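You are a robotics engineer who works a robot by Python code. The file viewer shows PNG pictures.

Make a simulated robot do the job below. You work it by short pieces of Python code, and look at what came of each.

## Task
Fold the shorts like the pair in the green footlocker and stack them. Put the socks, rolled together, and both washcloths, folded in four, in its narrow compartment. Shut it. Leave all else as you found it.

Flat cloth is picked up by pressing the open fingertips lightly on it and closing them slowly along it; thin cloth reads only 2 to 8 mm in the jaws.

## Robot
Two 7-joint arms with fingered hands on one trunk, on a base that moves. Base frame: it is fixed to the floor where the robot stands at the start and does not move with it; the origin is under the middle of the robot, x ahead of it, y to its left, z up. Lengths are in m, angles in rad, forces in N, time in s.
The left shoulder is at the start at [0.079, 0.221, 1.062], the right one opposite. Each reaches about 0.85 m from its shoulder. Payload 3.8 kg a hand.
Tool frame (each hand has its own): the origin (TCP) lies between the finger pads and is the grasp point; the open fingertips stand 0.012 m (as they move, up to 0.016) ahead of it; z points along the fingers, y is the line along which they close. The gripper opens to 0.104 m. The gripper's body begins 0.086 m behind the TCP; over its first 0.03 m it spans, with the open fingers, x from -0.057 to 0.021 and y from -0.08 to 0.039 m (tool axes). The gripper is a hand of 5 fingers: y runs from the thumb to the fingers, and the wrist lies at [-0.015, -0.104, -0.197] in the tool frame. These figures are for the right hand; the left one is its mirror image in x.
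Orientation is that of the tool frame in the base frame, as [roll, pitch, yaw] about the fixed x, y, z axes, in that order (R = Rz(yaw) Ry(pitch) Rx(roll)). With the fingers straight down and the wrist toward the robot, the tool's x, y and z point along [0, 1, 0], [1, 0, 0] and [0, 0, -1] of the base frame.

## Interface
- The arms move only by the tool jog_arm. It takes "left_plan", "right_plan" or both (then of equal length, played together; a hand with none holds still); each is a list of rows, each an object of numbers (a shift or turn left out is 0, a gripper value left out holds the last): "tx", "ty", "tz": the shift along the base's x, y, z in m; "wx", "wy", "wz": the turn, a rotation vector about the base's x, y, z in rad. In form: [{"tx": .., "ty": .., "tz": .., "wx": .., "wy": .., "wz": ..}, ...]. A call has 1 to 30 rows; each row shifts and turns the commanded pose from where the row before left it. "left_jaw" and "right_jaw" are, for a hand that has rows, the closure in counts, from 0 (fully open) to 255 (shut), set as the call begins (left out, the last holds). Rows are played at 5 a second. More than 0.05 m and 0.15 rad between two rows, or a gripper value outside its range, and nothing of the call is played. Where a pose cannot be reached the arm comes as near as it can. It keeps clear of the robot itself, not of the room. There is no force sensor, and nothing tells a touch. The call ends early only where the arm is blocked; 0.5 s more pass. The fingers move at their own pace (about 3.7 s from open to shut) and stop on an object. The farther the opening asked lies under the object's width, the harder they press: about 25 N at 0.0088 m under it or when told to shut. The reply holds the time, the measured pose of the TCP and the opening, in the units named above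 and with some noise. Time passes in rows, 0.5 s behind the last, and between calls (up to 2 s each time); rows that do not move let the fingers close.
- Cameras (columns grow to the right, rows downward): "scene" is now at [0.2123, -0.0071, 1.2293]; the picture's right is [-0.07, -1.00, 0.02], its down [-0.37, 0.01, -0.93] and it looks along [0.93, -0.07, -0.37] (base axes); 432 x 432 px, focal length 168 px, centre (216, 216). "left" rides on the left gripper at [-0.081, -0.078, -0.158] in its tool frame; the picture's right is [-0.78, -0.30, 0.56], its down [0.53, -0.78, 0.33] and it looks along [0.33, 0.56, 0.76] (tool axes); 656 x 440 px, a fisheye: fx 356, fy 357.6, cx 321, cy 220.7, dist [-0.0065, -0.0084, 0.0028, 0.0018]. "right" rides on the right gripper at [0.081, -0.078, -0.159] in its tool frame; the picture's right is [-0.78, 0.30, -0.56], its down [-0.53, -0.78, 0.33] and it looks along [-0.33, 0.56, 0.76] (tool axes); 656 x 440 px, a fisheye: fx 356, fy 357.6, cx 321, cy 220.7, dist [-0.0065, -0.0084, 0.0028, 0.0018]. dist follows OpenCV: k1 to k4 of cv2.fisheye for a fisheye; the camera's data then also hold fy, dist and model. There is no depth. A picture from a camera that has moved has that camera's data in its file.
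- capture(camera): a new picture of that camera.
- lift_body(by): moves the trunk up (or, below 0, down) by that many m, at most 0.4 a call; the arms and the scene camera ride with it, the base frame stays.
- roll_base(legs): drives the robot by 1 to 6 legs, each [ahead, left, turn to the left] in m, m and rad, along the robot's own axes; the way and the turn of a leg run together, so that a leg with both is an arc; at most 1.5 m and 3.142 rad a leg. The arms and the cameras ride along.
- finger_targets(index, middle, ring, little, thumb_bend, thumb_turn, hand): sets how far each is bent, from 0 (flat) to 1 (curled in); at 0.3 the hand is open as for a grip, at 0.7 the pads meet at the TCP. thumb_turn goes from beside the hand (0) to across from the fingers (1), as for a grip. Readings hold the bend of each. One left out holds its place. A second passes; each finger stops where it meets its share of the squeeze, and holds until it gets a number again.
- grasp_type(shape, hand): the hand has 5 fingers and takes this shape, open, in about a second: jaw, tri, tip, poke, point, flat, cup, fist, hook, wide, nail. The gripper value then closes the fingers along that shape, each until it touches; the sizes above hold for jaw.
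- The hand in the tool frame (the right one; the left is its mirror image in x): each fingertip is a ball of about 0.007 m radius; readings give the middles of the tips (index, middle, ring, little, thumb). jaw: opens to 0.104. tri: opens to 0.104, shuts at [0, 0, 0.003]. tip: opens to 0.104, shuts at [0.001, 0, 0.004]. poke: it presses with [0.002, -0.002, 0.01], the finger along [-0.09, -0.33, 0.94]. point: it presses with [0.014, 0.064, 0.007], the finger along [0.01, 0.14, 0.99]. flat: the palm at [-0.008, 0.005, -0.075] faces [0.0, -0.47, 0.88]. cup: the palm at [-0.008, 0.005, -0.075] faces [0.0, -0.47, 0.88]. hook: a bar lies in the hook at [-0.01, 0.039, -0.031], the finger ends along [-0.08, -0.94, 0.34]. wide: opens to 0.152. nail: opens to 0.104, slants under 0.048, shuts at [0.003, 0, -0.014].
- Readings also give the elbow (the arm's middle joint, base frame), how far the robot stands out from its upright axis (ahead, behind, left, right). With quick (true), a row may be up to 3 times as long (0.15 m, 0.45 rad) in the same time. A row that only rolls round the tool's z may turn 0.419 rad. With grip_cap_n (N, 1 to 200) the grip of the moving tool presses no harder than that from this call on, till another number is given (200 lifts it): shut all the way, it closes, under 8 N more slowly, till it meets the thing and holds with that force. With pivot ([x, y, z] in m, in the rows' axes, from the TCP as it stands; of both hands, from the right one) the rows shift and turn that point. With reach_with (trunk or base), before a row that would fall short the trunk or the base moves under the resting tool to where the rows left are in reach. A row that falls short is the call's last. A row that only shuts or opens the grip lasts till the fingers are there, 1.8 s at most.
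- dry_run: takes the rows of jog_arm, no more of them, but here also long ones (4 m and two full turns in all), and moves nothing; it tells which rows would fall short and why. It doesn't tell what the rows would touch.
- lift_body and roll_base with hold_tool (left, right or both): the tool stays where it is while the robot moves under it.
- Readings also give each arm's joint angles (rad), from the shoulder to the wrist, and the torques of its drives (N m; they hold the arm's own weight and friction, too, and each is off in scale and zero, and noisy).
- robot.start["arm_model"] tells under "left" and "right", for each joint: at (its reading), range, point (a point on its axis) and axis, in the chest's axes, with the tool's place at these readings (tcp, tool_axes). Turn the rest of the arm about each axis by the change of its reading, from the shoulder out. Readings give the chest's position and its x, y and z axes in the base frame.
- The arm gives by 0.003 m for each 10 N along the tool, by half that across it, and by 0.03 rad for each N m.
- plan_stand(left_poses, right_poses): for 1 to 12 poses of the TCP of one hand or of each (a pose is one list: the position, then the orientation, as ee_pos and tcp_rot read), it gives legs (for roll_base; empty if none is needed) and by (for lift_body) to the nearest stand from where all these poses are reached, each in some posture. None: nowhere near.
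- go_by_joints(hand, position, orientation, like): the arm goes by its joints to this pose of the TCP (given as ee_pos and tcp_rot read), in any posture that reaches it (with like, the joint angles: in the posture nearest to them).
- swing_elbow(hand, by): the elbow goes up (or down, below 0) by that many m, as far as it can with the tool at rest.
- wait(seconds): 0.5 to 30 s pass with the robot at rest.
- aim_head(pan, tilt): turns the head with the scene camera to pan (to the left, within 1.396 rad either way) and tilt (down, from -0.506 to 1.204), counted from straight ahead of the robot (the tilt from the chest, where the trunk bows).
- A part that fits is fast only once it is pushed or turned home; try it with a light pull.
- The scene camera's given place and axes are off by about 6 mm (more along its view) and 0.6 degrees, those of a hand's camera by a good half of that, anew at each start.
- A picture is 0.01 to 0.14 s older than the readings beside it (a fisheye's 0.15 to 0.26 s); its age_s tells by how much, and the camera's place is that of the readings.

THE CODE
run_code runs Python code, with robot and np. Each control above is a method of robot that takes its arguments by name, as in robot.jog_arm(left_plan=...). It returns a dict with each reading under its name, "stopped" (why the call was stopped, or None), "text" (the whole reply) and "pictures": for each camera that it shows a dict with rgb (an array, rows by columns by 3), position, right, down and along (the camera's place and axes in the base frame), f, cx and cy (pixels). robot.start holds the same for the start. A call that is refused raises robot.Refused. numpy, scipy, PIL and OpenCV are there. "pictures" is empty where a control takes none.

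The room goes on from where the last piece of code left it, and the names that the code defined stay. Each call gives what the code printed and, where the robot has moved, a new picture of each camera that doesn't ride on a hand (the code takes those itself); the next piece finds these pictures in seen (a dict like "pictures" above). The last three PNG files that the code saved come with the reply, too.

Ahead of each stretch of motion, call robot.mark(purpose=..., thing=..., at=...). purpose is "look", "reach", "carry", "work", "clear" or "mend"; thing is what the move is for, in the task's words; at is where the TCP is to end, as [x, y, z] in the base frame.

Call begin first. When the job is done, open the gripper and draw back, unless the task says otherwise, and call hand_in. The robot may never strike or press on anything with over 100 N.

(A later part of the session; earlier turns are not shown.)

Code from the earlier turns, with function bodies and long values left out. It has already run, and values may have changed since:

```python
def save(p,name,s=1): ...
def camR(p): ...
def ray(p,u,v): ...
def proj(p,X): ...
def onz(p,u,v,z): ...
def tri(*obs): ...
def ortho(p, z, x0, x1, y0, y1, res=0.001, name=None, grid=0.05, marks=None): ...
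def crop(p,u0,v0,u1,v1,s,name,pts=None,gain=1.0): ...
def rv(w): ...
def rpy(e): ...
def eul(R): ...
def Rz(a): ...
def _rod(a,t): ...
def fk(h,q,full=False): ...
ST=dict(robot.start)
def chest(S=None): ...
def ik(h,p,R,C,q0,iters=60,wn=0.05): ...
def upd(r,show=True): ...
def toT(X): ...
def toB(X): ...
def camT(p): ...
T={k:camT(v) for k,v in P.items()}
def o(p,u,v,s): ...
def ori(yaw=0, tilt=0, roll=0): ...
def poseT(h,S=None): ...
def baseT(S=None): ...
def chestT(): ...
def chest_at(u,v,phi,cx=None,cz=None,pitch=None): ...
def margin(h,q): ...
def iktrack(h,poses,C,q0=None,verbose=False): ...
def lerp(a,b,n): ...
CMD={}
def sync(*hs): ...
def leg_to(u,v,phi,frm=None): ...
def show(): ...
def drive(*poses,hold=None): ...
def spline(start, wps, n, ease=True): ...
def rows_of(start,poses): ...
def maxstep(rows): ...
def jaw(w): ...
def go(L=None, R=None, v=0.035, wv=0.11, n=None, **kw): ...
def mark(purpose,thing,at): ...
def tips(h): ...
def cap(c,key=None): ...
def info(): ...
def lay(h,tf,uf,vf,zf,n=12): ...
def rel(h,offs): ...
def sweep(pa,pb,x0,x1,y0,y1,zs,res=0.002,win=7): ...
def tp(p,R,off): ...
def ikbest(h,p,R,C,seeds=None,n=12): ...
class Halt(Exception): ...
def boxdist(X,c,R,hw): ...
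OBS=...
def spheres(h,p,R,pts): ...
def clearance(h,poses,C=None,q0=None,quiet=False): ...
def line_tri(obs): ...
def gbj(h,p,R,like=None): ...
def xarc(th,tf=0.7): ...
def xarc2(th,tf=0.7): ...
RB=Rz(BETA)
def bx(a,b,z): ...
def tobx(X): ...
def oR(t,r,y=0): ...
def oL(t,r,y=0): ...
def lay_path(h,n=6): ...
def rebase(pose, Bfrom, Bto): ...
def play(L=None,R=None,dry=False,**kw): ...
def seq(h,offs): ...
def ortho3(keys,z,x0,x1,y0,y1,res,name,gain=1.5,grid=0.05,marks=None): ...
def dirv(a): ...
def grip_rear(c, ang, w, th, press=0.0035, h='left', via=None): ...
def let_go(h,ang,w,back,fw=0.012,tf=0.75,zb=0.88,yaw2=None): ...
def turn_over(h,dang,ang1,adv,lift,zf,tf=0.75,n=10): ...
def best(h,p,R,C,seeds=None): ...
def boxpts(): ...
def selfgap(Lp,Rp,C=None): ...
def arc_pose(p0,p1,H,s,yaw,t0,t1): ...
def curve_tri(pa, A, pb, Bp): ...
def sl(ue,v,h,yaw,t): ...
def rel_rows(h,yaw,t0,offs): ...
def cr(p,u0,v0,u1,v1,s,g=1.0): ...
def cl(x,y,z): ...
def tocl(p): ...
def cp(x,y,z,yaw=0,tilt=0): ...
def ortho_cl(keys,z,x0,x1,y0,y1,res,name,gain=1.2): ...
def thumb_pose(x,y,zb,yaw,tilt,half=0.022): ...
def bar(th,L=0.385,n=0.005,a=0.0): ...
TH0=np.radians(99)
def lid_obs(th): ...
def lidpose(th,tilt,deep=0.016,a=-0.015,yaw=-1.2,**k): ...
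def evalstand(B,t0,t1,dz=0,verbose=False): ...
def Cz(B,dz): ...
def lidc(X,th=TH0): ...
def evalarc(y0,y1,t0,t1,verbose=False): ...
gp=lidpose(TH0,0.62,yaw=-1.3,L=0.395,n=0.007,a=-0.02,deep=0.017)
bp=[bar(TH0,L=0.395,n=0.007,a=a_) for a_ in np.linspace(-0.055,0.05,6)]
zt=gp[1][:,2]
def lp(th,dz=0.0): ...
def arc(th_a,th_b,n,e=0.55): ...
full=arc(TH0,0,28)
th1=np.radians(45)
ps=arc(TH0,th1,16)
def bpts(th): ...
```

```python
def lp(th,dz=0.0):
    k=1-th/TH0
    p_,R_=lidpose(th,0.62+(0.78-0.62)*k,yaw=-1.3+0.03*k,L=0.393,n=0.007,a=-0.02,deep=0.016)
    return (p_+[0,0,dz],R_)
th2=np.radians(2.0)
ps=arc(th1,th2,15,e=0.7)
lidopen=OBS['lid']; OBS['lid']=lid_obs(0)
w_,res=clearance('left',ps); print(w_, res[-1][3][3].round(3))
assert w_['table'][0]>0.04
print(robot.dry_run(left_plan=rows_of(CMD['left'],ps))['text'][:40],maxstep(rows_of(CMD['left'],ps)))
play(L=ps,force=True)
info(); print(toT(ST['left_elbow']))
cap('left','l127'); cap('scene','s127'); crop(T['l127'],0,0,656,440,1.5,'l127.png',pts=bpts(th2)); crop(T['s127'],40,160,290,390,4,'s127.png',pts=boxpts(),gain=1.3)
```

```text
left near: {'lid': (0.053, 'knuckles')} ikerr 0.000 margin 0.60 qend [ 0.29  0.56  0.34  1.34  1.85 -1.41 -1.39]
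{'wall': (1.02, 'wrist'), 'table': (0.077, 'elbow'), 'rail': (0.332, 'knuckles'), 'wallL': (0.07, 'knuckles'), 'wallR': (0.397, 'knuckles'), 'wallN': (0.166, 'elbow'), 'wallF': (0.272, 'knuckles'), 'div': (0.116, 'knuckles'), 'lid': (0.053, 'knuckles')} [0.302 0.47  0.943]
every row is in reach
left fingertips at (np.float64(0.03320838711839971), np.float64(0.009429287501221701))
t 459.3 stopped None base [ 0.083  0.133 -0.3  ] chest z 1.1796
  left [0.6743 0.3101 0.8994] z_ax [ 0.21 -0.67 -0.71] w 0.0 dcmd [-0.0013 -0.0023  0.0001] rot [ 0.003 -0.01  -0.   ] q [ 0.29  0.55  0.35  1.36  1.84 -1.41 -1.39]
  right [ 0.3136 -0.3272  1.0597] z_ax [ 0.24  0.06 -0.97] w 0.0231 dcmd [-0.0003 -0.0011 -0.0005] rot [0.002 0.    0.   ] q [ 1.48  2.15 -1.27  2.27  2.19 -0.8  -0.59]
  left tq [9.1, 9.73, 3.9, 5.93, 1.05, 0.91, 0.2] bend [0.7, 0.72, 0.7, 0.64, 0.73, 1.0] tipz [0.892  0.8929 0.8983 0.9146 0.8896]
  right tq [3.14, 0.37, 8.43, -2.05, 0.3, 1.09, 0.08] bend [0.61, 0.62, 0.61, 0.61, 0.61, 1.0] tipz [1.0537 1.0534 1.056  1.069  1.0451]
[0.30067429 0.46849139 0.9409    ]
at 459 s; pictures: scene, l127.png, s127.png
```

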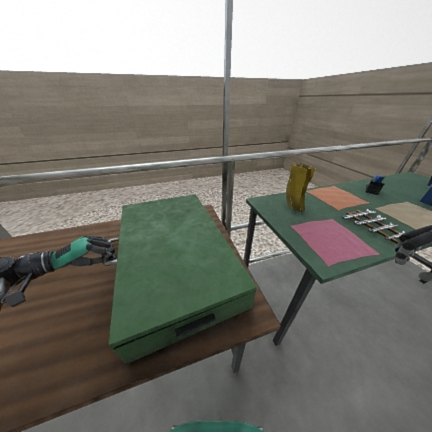

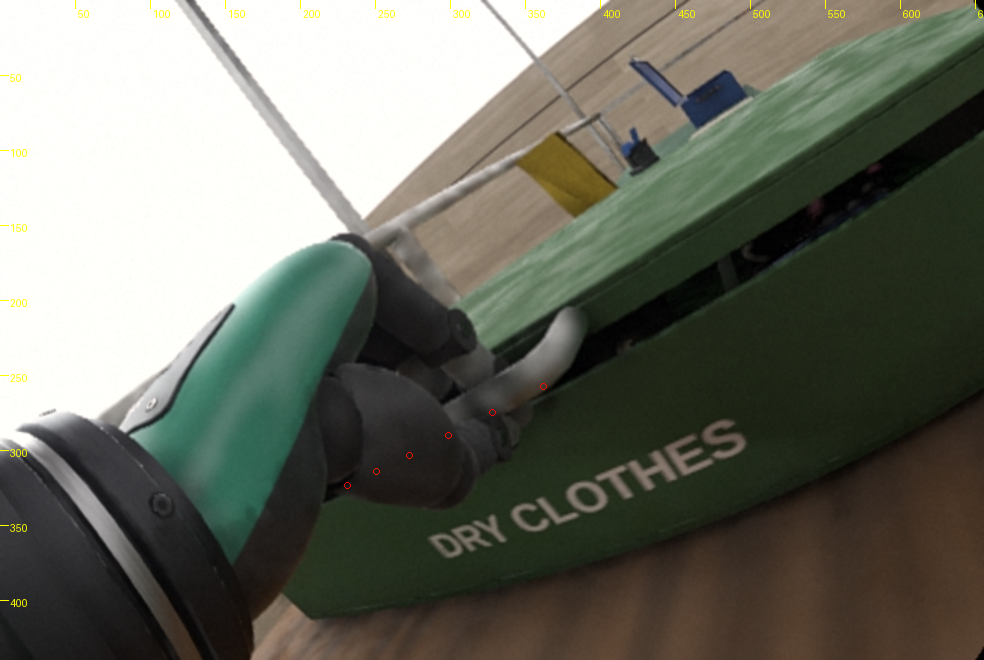

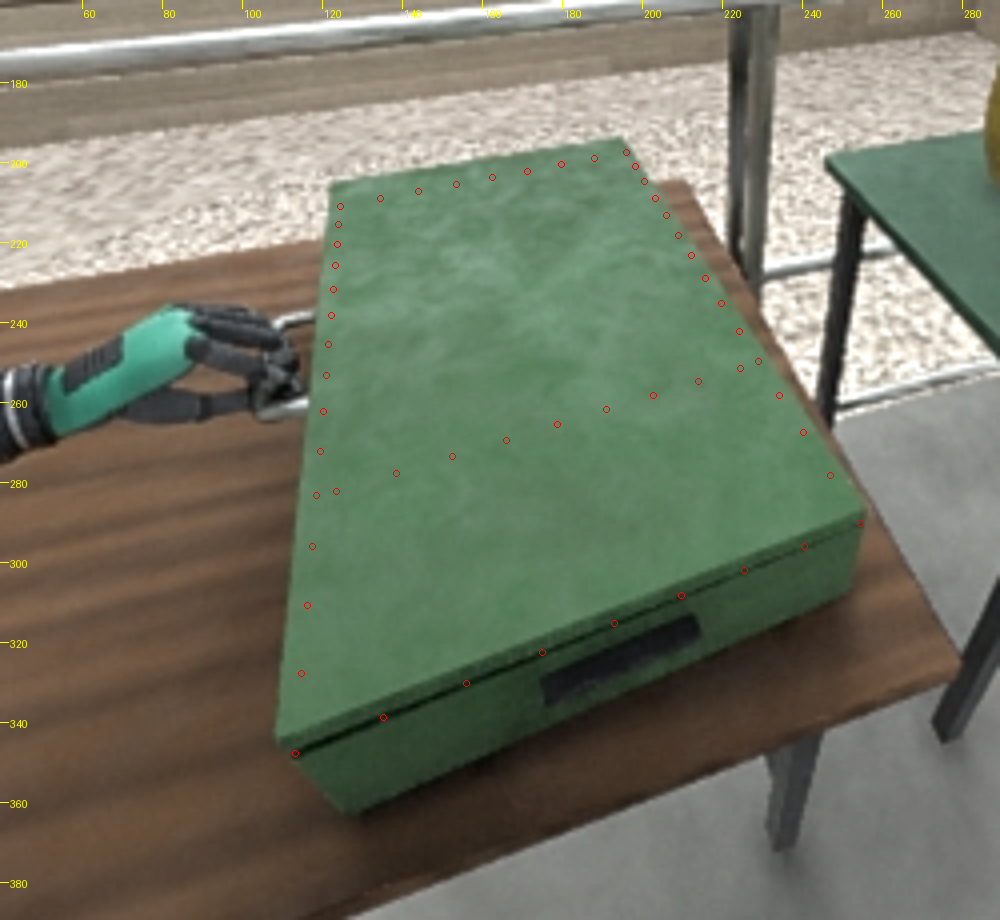

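```python
pc,Rc_=CMD['left']
tgt=(pc+RB@np.array([0,-0.002,-0.015]),Rc_)
play(L=spline(CMD['left'],[tgt],5),force=True)
info()
cap('left','l128'); cap('scene','s128'); crop(T['l128'],200,60,656,400,2.2,'l128.png',gain=1.3); crop(T['s128'],40,160,290,390,4,'s128.png',gain=1.3)
```

```text
t 460.8 stopped None base [ 0.083  0.133 -0.3  ] chest z 1.1797
  left [0.6745 0.3099 0.8877] z_ax [ 0.22 -0.67 -0.71] w 0.0 dcmd [-0.0013 -0.0005  0.0034] rot [ 0.003 -0.015 -0.001] q [ 0.29  0.54  0.34  1.33  1.83 -1.41 -1.43]
  right [ 0.3128 -0.3271  1.0597] z_ax [ 0.24  0.07 -0.97] w 0.0231 dcmd [-0.0011 -0.001  -0.0005] rot [ 0.002 -0.001 -0.   ] q [ 1.48  2.15 -1.27  2.27  2.19 -0.8  -0.59]
  left tq [6.86, 9.14, 1.94, 3.76, -0.25, 0.69, 0.15] bend [0.7, 0.72, 0.71, 0.63, 0.74, 1.0] tipz [0.8795 0.8798 0.8867 0.9027 0.8798]
  right tq [2.86, 0.47, 8.32, -1.98, 0.29, 1.05, 0.08] bend [0.61, 0.62, 0.61, 0.61, 0.61, 1.0] tipz [1.0537 1.0534 1.0561 1.069  1.045 ]
at 461 s; pictures: scene, l128.png, s128.png
```

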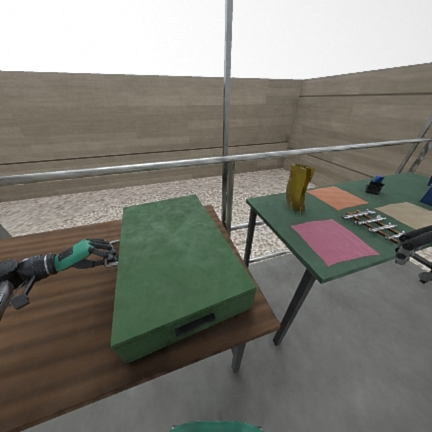

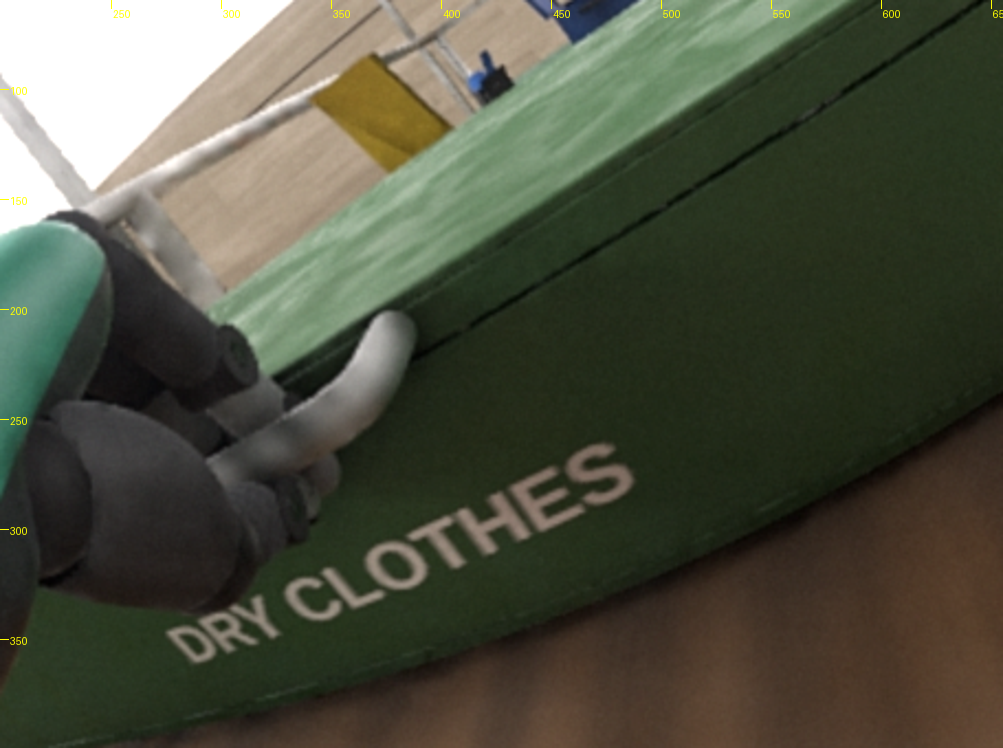

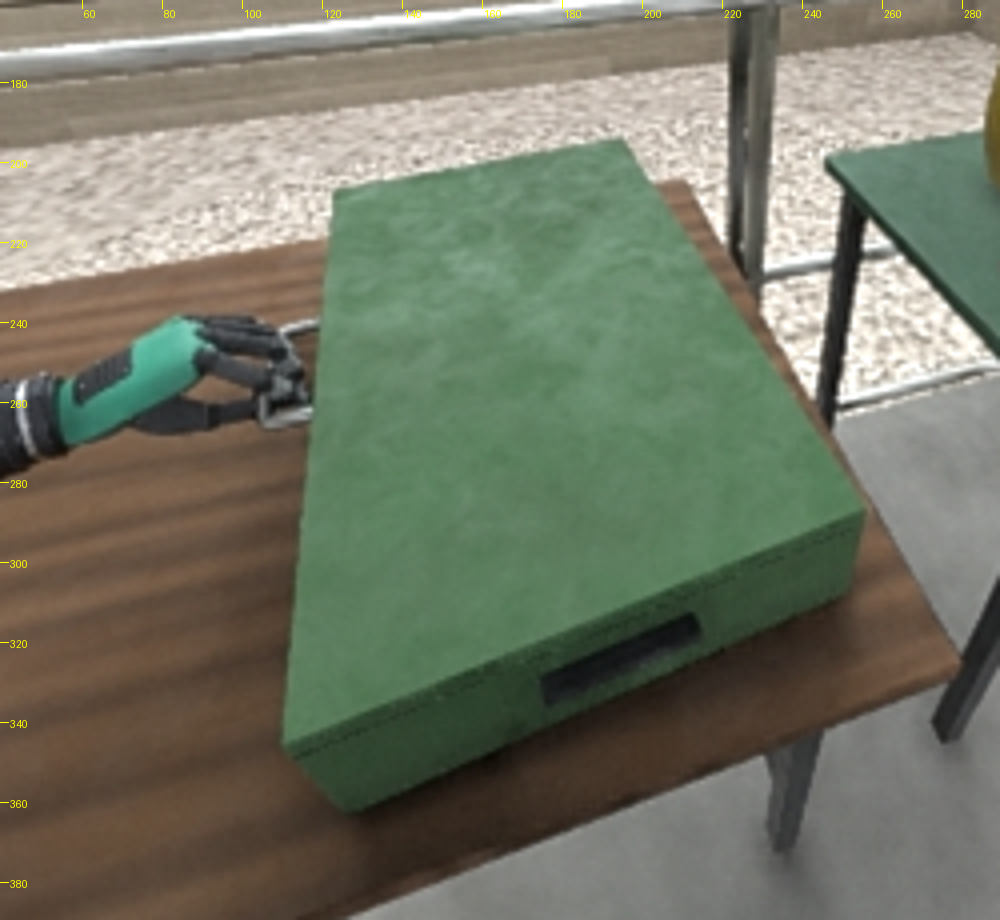

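```python
pc,Rc_=CMD['left']; zt=Rc_[:,2]; pc=pc+[0,0,0.003]
end=(pc-zt*0.12+[-0.03,0,0.03],ori(yaw=-1.15,tilt=0.65))
mark('clear','footlocker lid',end[0])
ps=[(pc-zt*d_,Rc_) for d_ in (0.0,0.002,0.004,0.007,0.011,0.017,0.026)]
ps+=spline(ps[-1],[(pc-zt*0.06,Rc_),end],6)
w_,res=clearance('left',ps); print(w_['table'],maxstep(rows_of(CMD['left'],ps)))
print(robot.dry_run(left_plan=rows_of(CMD['left'],ps))['text'][:40])
play(L=ps,lw=0.045,force=True)
cap('left','l129'); cap('scene','s129'); crop(T['l129'],0,0,656,440,1.5,'l129.png',gain=1.3); crop(T['s129'],40,160,290,390,4,'s129.png',gain=1.3,pts=boxpts())
```

```text
left near: {'lid': (0.048, 'knuckles')} ikerr 0.000 margin 0.52 qend [ 0.05  0.71  0.66  1.72  1.86 -1.45 -1.02]
(0.075, 'elbow') (np.float64(0.030978846166259708), np.float64(0.057861432744806644))
every row is in reach
left fingertips at
t 464.0 stopped None base [ 0.083  0.133 -0.3  ] chest z 1.1801
  left [0.621  0.3902 1.0028] z_ax [ 0.25 -0.55 -0.8 ] w 0.0451 dcmd [ 0.0001 -0.0006 -0.0001] rot [0.004 0.001 0.003] q [ 0.04  0.71  0.67  1.73  1.86 -1.44 -1.02]
  right [ 0.3137 -0.3265  1.0596] z_ax [ 0.24  0.06 -0.97] w 0.0231 dcmd [-0.0002 -0.0004 -0.0006] rot [0.002 0.    0.   ] q [ 1.48  2.15 -1.28  2.27  2.19 -0.8  -0.59]
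at 464 s; pictures: scene, l129.png, s129.png
```

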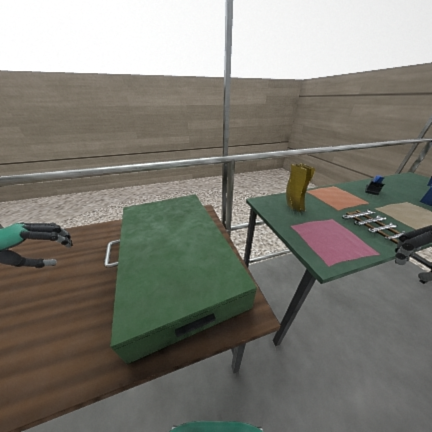

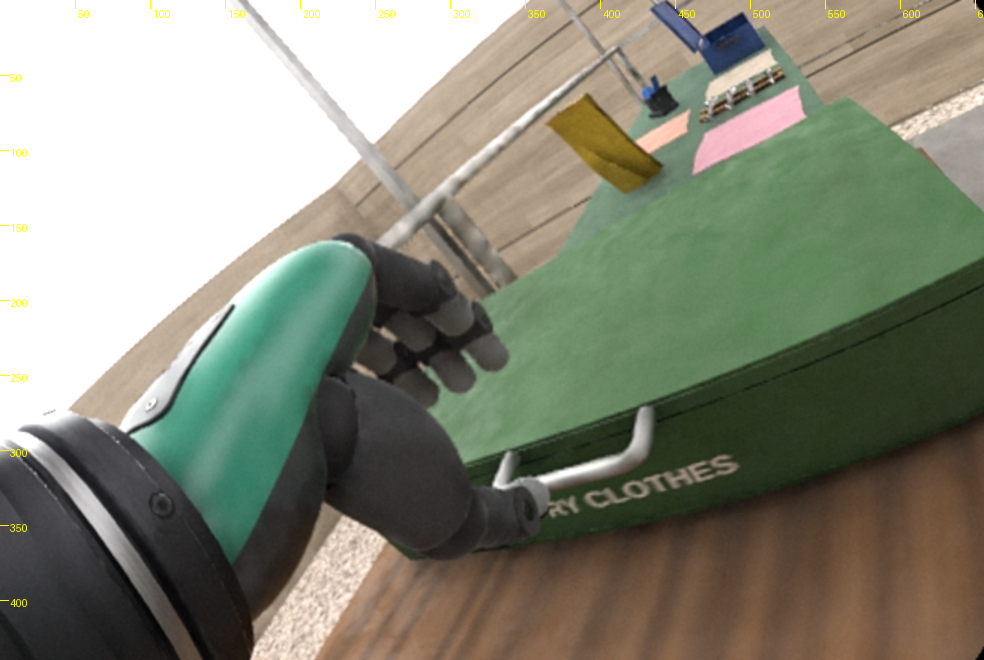

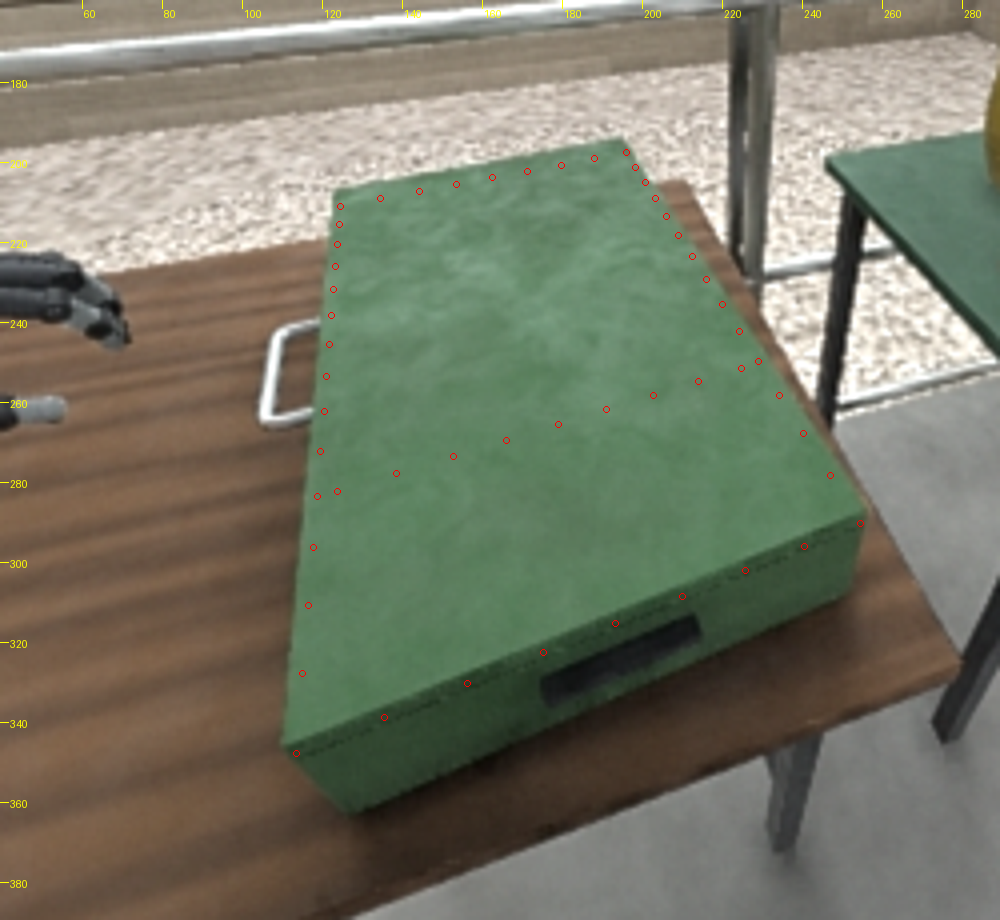

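Request:
hand_in()

```text
Handed in.
```

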